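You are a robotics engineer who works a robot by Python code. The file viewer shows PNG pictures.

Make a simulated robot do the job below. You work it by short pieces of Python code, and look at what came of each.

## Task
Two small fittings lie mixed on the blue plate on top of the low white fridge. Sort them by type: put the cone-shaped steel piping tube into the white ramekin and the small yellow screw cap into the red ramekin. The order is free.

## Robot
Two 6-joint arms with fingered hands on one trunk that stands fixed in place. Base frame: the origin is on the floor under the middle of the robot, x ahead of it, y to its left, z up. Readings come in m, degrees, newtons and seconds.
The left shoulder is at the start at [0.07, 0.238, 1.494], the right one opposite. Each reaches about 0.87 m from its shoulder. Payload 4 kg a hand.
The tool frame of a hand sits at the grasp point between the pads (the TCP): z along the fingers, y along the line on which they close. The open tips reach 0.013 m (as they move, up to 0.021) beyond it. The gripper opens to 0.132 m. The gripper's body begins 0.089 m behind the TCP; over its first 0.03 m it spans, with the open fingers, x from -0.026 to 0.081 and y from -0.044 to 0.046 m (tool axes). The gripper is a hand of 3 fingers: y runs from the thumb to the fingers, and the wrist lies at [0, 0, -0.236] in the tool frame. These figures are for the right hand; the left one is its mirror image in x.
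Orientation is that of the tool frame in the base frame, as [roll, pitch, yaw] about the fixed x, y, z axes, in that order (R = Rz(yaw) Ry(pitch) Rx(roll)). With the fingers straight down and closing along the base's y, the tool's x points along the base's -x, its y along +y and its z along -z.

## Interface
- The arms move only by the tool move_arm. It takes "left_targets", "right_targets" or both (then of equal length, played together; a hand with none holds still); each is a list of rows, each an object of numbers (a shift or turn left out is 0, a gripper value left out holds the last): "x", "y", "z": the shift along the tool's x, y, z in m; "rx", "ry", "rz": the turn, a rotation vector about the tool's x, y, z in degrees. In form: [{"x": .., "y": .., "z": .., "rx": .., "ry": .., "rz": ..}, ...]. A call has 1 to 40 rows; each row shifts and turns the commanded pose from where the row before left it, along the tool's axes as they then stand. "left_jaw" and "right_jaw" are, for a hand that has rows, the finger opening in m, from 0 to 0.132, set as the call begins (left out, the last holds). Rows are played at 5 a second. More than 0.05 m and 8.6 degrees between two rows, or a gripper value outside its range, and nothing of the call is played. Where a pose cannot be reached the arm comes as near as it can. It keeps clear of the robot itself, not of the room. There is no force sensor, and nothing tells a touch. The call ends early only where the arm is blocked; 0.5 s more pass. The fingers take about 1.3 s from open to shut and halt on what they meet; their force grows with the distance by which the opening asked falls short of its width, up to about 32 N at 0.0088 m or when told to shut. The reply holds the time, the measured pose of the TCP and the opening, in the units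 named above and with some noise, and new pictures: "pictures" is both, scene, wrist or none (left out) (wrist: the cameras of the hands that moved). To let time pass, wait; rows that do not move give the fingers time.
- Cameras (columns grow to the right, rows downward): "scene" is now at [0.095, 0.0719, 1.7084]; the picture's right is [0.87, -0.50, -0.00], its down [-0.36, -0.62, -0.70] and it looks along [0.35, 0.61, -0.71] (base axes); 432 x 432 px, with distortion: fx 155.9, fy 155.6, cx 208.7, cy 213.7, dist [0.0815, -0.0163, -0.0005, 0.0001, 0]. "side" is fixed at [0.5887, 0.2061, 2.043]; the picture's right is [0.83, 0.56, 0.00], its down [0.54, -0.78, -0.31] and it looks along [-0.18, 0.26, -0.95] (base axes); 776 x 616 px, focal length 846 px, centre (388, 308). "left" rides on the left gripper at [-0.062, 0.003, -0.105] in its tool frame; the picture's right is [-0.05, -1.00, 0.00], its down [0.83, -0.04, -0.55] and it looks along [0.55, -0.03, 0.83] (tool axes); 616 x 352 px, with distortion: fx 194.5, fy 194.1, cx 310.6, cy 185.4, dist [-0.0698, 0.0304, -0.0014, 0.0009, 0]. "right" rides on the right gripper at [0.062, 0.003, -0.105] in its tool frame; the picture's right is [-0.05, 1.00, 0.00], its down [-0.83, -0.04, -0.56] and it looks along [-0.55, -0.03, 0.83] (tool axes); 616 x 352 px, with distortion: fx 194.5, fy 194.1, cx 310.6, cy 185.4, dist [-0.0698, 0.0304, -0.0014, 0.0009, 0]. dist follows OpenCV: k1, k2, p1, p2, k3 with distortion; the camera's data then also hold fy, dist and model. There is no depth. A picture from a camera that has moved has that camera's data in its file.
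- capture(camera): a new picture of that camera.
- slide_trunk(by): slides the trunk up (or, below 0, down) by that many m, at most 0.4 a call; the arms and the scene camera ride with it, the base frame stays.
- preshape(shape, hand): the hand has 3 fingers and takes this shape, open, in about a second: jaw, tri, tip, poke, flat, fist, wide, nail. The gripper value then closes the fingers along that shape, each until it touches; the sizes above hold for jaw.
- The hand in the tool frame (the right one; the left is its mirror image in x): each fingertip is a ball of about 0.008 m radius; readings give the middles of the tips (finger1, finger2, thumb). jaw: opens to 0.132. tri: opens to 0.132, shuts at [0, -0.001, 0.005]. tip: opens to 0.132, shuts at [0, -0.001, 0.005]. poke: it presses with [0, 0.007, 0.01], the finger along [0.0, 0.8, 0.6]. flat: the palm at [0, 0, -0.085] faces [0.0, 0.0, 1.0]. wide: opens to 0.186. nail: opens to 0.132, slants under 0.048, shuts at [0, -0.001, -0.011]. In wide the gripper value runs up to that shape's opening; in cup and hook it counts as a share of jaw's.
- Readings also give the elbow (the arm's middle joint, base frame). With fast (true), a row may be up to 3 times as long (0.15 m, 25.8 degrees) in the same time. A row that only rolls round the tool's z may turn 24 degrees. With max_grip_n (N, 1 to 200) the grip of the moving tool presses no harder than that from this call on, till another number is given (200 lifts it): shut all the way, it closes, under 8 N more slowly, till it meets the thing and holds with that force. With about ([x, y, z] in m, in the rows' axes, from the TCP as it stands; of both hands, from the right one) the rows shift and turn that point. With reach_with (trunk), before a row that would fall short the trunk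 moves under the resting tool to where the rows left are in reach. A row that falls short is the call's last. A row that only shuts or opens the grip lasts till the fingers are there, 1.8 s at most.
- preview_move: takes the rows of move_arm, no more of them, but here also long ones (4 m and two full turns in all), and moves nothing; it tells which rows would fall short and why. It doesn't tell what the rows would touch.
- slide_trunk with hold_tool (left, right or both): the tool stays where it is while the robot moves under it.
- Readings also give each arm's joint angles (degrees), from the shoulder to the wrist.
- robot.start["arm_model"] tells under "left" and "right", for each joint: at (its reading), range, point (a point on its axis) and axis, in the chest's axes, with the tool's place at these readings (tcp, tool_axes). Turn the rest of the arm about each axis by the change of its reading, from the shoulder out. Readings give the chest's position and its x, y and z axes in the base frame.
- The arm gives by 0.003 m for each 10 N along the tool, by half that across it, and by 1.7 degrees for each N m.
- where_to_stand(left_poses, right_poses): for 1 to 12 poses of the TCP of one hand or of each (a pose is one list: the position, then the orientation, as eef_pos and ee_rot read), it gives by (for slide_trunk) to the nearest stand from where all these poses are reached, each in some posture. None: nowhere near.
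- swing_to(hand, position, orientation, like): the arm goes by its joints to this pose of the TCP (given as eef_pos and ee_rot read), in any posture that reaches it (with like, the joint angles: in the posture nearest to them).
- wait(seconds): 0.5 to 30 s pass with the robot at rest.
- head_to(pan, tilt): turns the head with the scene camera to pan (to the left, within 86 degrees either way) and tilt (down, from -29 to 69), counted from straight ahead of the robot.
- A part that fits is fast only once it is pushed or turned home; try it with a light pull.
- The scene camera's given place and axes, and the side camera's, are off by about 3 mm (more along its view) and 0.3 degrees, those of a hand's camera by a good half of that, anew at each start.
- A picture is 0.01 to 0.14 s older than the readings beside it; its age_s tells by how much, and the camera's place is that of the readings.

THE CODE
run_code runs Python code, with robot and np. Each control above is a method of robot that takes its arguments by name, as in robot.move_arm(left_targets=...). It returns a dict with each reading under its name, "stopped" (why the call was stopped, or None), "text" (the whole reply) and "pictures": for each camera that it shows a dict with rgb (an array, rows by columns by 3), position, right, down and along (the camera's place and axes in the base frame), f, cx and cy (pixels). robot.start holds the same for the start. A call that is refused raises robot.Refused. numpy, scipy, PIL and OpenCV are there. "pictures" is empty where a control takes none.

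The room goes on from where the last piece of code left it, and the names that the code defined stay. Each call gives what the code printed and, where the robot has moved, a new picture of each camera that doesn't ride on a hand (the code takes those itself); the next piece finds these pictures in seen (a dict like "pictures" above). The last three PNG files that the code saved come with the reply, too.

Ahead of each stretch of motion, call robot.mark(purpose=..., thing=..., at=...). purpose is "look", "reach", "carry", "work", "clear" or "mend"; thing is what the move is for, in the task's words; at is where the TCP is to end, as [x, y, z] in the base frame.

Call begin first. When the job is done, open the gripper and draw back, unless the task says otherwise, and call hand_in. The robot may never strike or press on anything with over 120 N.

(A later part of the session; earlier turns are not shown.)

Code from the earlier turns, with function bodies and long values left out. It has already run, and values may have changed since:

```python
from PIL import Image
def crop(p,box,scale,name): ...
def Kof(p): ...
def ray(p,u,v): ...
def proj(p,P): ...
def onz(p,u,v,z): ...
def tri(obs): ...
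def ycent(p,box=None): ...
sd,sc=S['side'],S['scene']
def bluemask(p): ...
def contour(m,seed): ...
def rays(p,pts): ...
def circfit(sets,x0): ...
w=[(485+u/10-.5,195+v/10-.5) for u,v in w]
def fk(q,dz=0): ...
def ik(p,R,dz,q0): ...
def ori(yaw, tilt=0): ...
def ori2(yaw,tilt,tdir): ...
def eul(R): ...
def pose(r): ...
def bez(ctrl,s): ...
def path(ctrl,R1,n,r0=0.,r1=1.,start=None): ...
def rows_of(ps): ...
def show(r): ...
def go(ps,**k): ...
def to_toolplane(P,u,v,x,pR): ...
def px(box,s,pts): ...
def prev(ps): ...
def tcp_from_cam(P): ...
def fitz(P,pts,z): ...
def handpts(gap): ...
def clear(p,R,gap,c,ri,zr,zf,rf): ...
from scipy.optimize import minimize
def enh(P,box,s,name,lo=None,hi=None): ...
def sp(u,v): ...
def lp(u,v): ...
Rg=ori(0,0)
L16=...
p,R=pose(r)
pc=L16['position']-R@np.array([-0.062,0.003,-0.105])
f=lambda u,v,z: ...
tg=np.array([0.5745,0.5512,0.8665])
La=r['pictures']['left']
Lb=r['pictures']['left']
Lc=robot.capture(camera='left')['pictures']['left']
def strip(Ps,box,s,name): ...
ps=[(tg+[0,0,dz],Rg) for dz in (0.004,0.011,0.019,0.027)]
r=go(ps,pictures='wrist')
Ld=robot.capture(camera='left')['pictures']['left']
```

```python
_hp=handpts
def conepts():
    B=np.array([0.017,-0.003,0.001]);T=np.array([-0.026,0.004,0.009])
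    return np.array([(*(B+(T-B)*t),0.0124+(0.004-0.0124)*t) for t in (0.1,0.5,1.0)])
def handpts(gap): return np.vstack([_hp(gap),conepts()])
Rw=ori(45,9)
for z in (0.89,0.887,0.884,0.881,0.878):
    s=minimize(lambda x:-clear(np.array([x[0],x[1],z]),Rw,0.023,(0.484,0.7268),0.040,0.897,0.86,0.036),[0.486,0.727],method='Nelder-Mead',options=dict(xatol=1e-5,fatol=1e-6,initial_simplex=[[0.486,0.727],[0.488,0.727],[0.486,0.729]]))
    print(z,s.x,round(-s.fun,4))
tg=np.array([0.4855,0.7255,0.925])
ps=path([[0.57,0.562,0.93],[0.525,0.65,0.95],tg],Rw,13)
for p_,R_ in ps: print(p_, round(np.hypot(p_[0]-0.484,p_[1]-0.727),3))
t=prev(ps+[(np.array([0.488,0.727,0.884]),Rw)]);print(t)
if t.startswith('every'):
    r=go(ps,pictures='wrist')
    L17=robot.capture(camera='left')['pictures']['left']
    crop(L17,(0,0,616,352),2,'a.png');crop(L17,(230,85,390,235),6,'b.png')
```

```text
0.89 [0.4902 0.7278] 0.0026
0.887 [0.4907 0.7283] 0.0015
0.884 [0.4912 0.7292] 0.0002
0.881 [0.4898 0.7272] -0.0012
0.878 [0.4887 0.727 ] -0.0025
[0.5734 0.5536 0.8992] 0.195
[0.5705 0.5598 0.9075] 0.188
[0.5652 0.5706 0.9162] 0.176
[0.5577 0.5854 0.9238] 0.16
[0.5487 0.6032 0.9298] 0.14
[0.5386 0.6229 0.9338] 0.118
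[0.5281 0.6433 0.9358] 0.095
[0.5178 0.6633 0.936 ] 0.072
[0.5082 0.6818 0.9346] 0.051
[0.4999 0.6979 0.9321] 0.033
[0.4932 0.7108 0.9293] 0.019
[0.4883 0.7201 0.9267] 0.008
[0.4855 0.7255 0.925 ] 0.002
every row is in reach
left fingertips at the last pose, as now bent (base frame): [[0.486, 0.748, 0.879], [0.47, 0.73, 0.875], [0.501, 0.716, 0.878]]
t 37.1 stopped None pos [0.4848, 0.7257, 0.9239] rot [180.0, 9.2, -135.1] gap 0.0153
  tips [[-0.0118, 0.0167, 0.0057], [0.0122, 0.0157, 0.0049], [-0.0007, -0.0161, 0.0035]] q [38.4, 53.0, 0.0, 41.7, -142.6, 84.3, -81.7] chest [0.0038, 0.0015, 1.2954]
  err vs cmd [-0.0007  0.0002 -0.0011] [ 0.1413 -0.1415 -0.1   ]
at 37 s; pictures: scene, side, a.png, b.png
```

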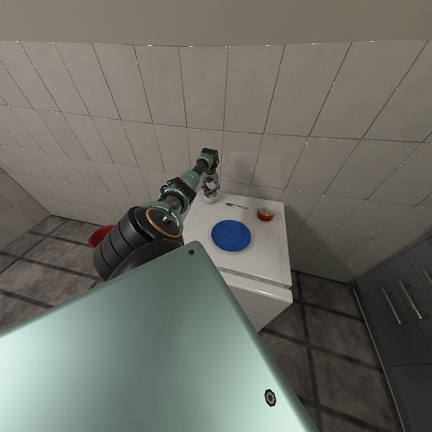

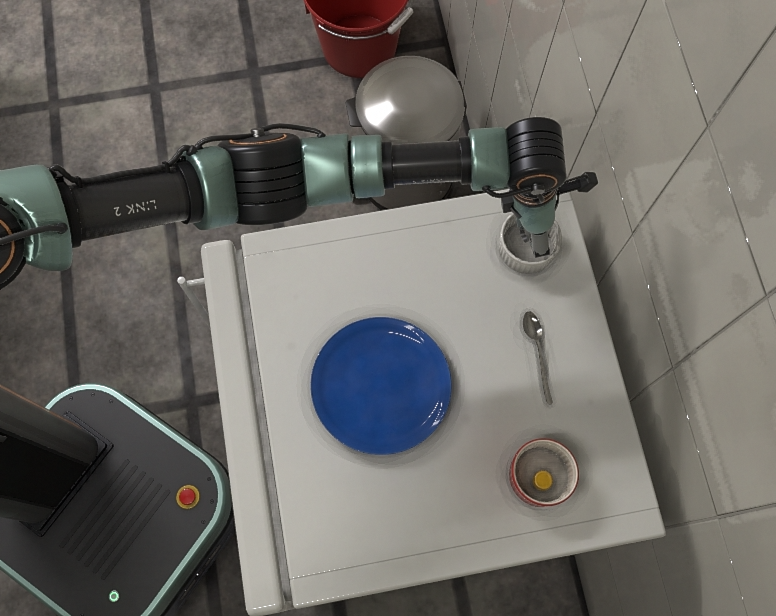

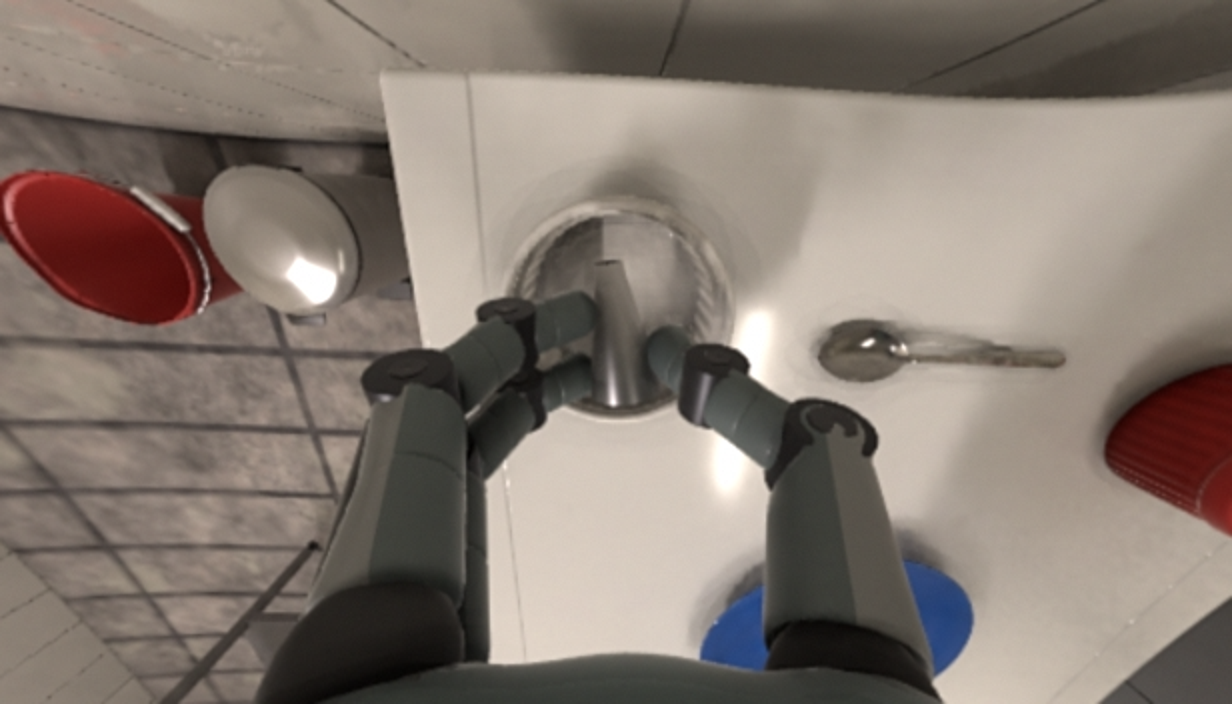

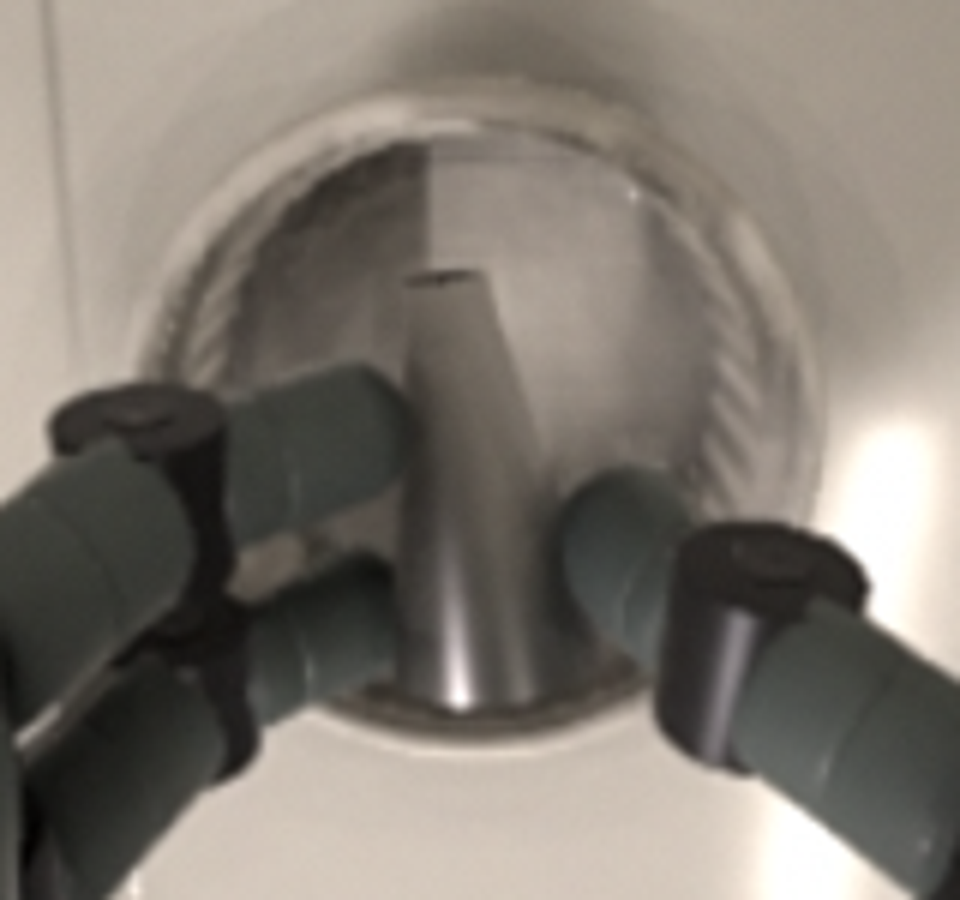

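```python
w17=px((230,85),6,[(480,74),(132,385),(824,410),(485,757),(225,180),(735,185),(300,715),(655,715)])
x17=fitz(L17,w17,0.897);print(x17,circfit([rays(L17,w17),rays(sd,w)],[0.4845,0.73,0.895,0.045]))
assert np.hypot(x17[0]-0.484,x17[1]-0.7268)<0.003
tg=np.array([x17[0]+0.0060,x17[1]+0.0008,0.887]);print(tg)
ps=path([[tg[0]-0.001,tg[1]-0.0005,0.905],tg],Rw,4)
r=go(ps,pictures='wrist');La=r['pictures']['left']
p,R=pose(r)
if r['stopped'] is None and r['left_finger_gap']>0.012 and np.linalg.norm(p-tg)<0.005:
    robot.mark(purpose='clear',thing='cone-shaped steel piping tube',at=[0.43,0.63,0.99])
    r=go([(tg,Rw)],left_jaw=0.024,pictures='wrist')
Lb=robot.capture(camera='left')['pictures']['left']
strip([La,Lb],(220,85,400,260),4.4,'a.png')
```

```text
[0.4847 0.7254 0.044 ] (array([0.4849, 0.7271, 0.9003, 0.0438]), np.float64(0.001092856296399136))
[0.4907 0.7262 0.887 ]
t 38.3 stopped None pos [0.4919, 0.7281, 0.8861] rot [179.9, 9.2, -135.2] gap 0.015
  tips [[-0.0119, 0.0159, 0.0052], [0.0122, 0.0164, 0.0063], [-0.0007, -0.0161, 0.0035]] q [43.3, 49.4, 0.0, 30.6, -147.1, 77.4, -86.0] chest [0.0036, 0.0013, 1.2954]
  err vs cmd [ 0.0012  0.0019 -0.0009] [ 0.2111 -0.072  -0.1842]
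t 39.8 stopped None pos [0.4907, 0.7264, 0.8875] rot [180.0, 9.2, -135.2] gap 0.0237
  tips [[-0.0124, 0.0187, 0.004], [0.0118, 0.018, 0.0051], [0.0002, -0.0172, 0.0039]] q [43.7, 49.4, 0.0, 30.4, -147.2, 77.5, -86.0] chest [0.0027, 0.0006, 1.2941]
  err vs cmd [-0.      0.0002  0.0005] [ 0.1412 -0.1417 -0.2   ]
at 40 s; pictures: scene, side, a.png
```

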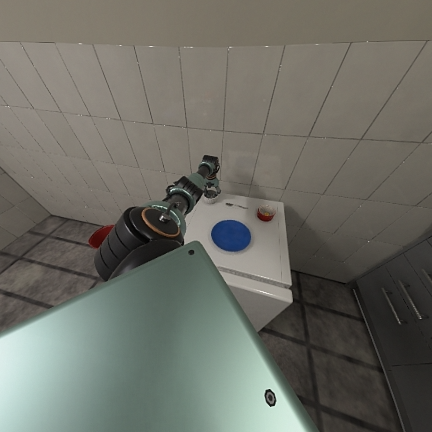

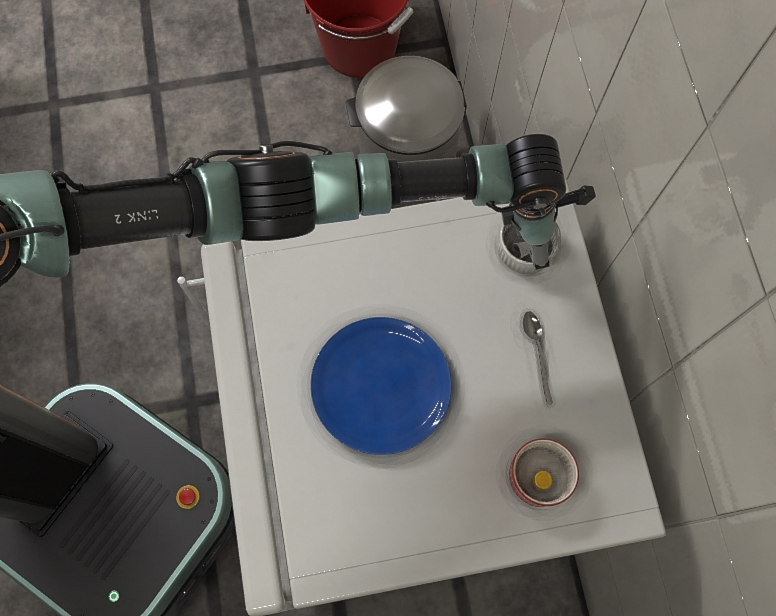

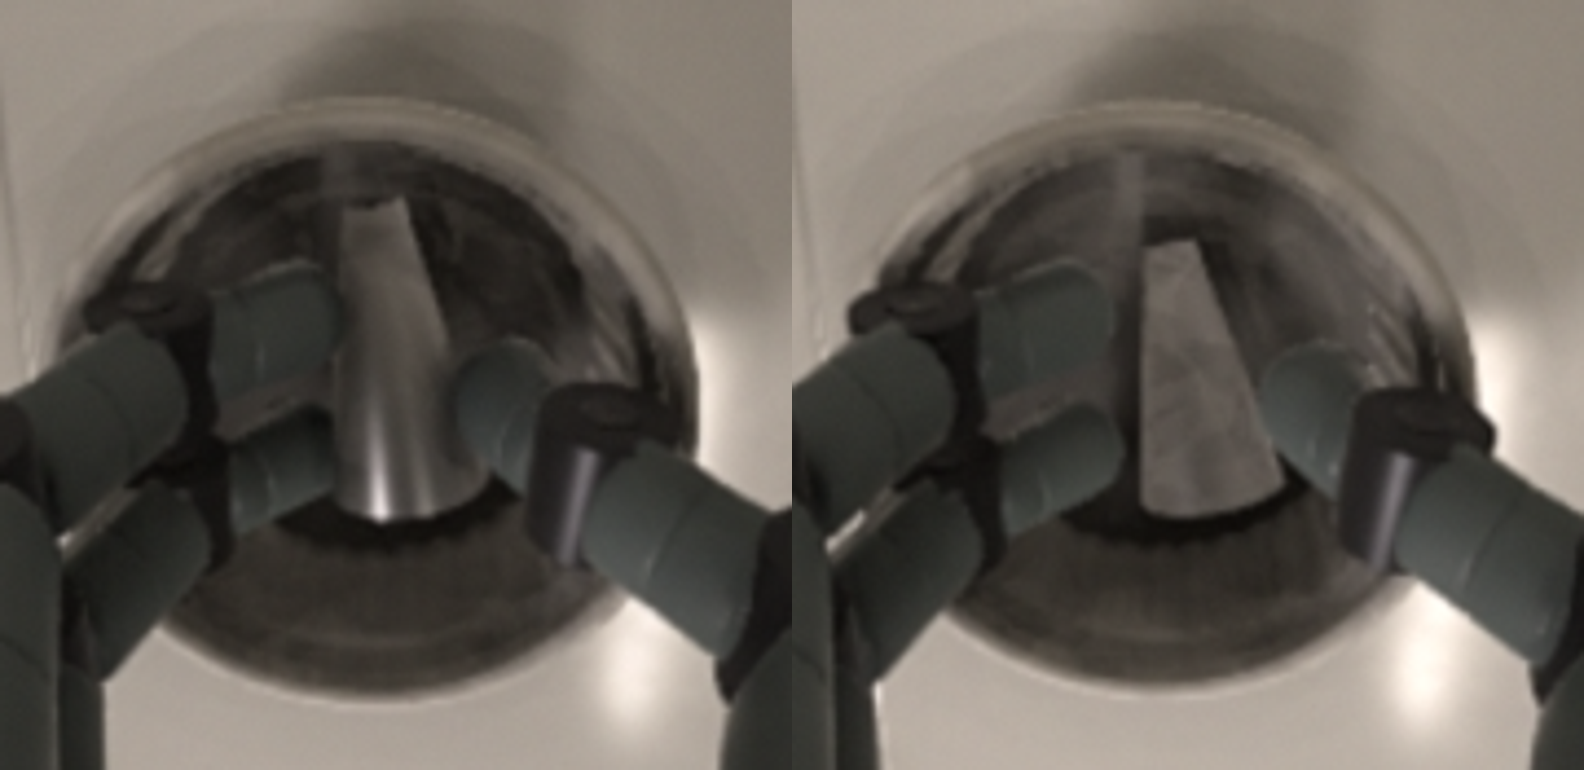

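```python
ps1=[(tg+np.array(d),Rw) for d in ([-0.001,0,0.007],[-0.003,-0.002,0.022],[-0.006,-0.006,0.045])]
end=np.array([0.47,0.62,1.0])
ps2=path([[0.48,0.705,0.98],end],ori(40,13),6,start=ps1[-1])
t=prev(ps1+ps2);print(t)
if t.startswith('every'):
    robot.mark(purpose='clear',thing='cone-shaped steel piping tube',at=[float(v) for v in end])
    r=go(ps1)
    r=go(ps2,left_jaw=0.10,pictures='wrist')
    SE=robot.capture(camera='side')['pictures']['side']
    strip([sd,SE],(290,190,600,520),2.6,'a.png')
    crop(robot.capture(camera='left')['pictures']['left'],(0,0,616,352),2,'b.png')
```

```text
every row is in reach
left fingertips at the last pose, as now bent (base frame): [[0.468, 0.643, 0.996], [0.45, 0.628, 0.991], [0.483, 0.606, 0.995]]
t 41.2 stopped None pos [0.4864, 0.7205, 0.9308] rot [179.8, 9.1, -135.2] gap 0.0245
  tips [[-0.0118, 0.0201, 0.005], [0.0115, 0.0204, 0.0046], [-0.0009, -0.0218, 0.0046]] q [36.6, 53.7, 0.0, 45.3, -141.2, 85.9, -79.9] chest [0.0025, 0.0013, 1.2943]
  err vs cmd [ 0.0017  0.0003 -0.0012] [ 0.2105  0.0686 -0.1685]
t 42.9 stopped None pos [0.4727, 0.6194, 0.9996] rot [179.9, 12.9, -139.8] gap 0.0998
  tips [[-0.0123, 0.0577, 0.0053], [0.0122, 0.0582, 0.0055], [0.0002, -0.0586, 0.0055]] q [9.2, 70.8, 0.0, 86.9, -117.5, 87.9, -53.2] chest [0.0021, 0.0009, 1.2943]
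  err vs cmd [ 0.0027 -0.0006 -0.0004] [0.0101 0.1393 0.2224]
at 43 s; pictures: scene, side, a.png, b.png
```

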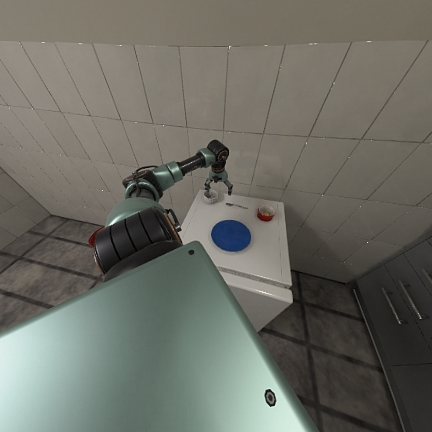

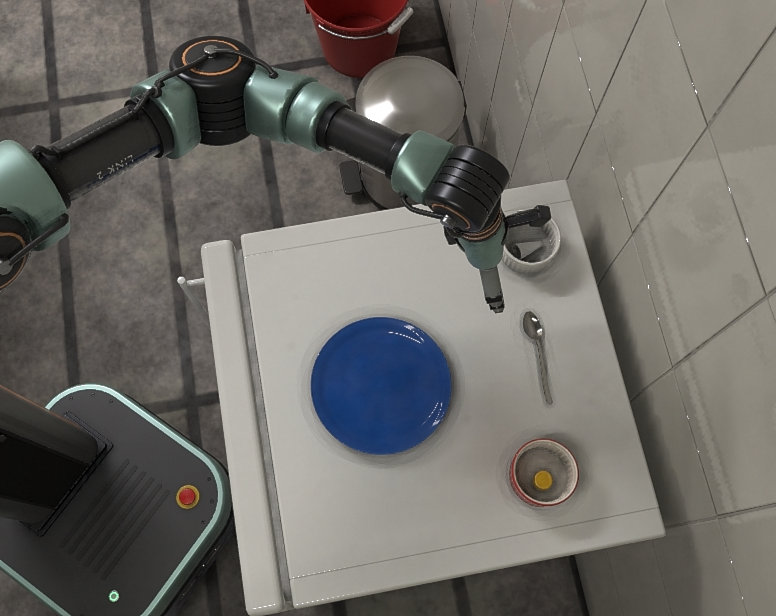

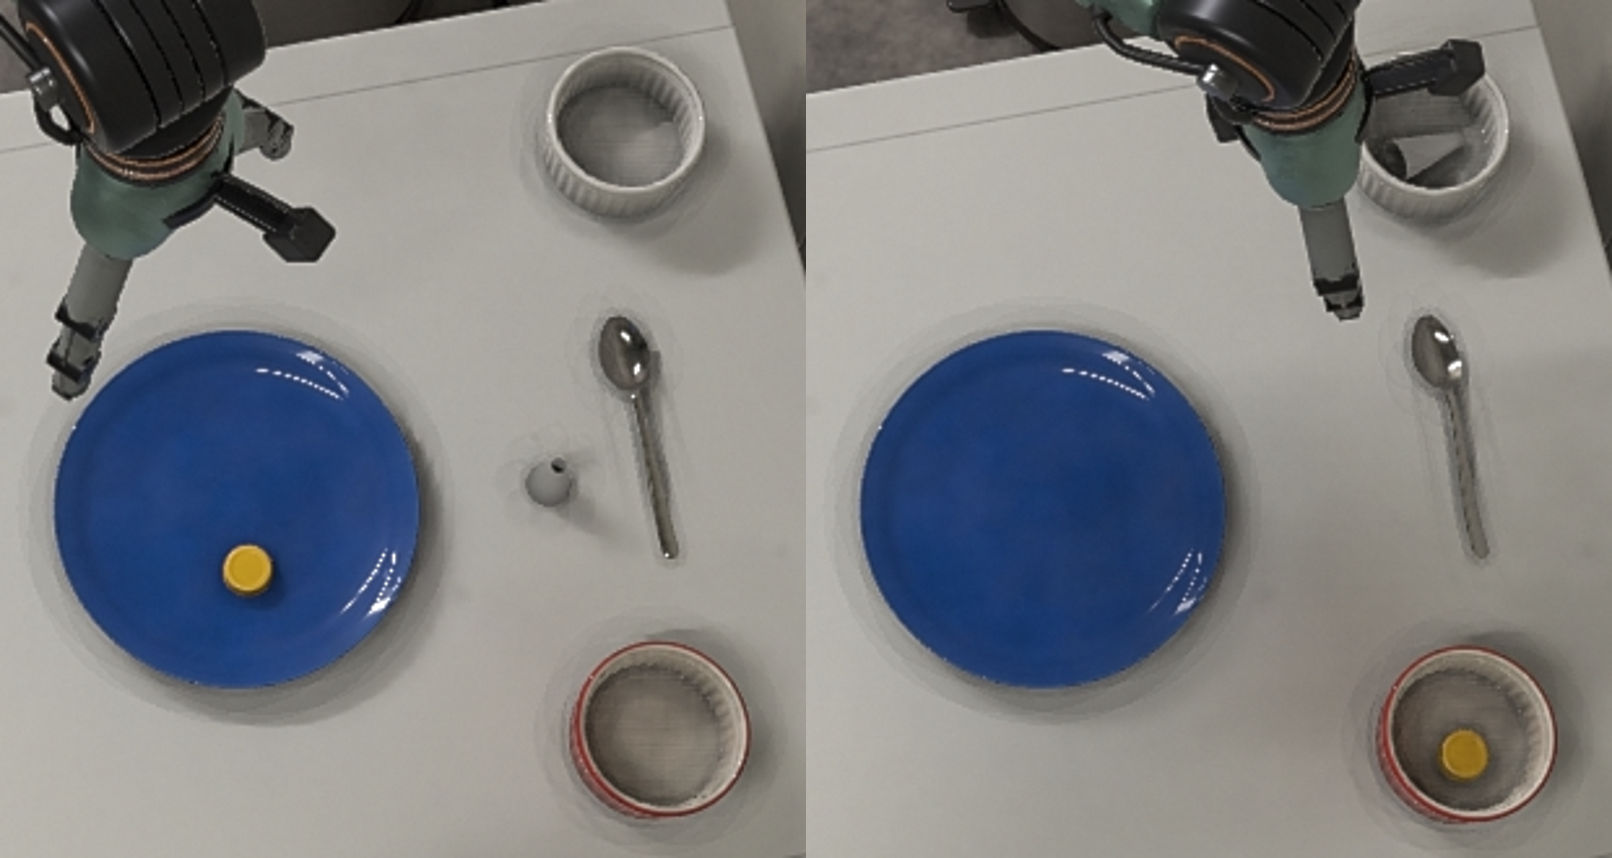

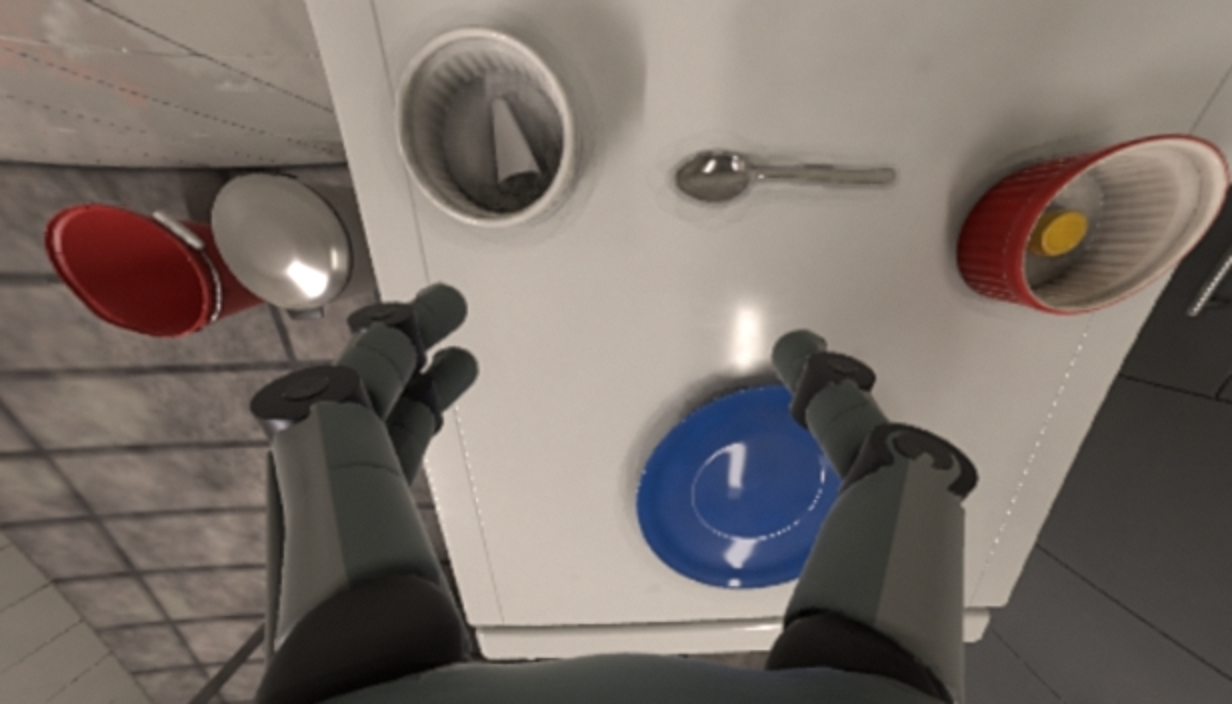

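Request:
hand_in()

```text
Handed in.
```

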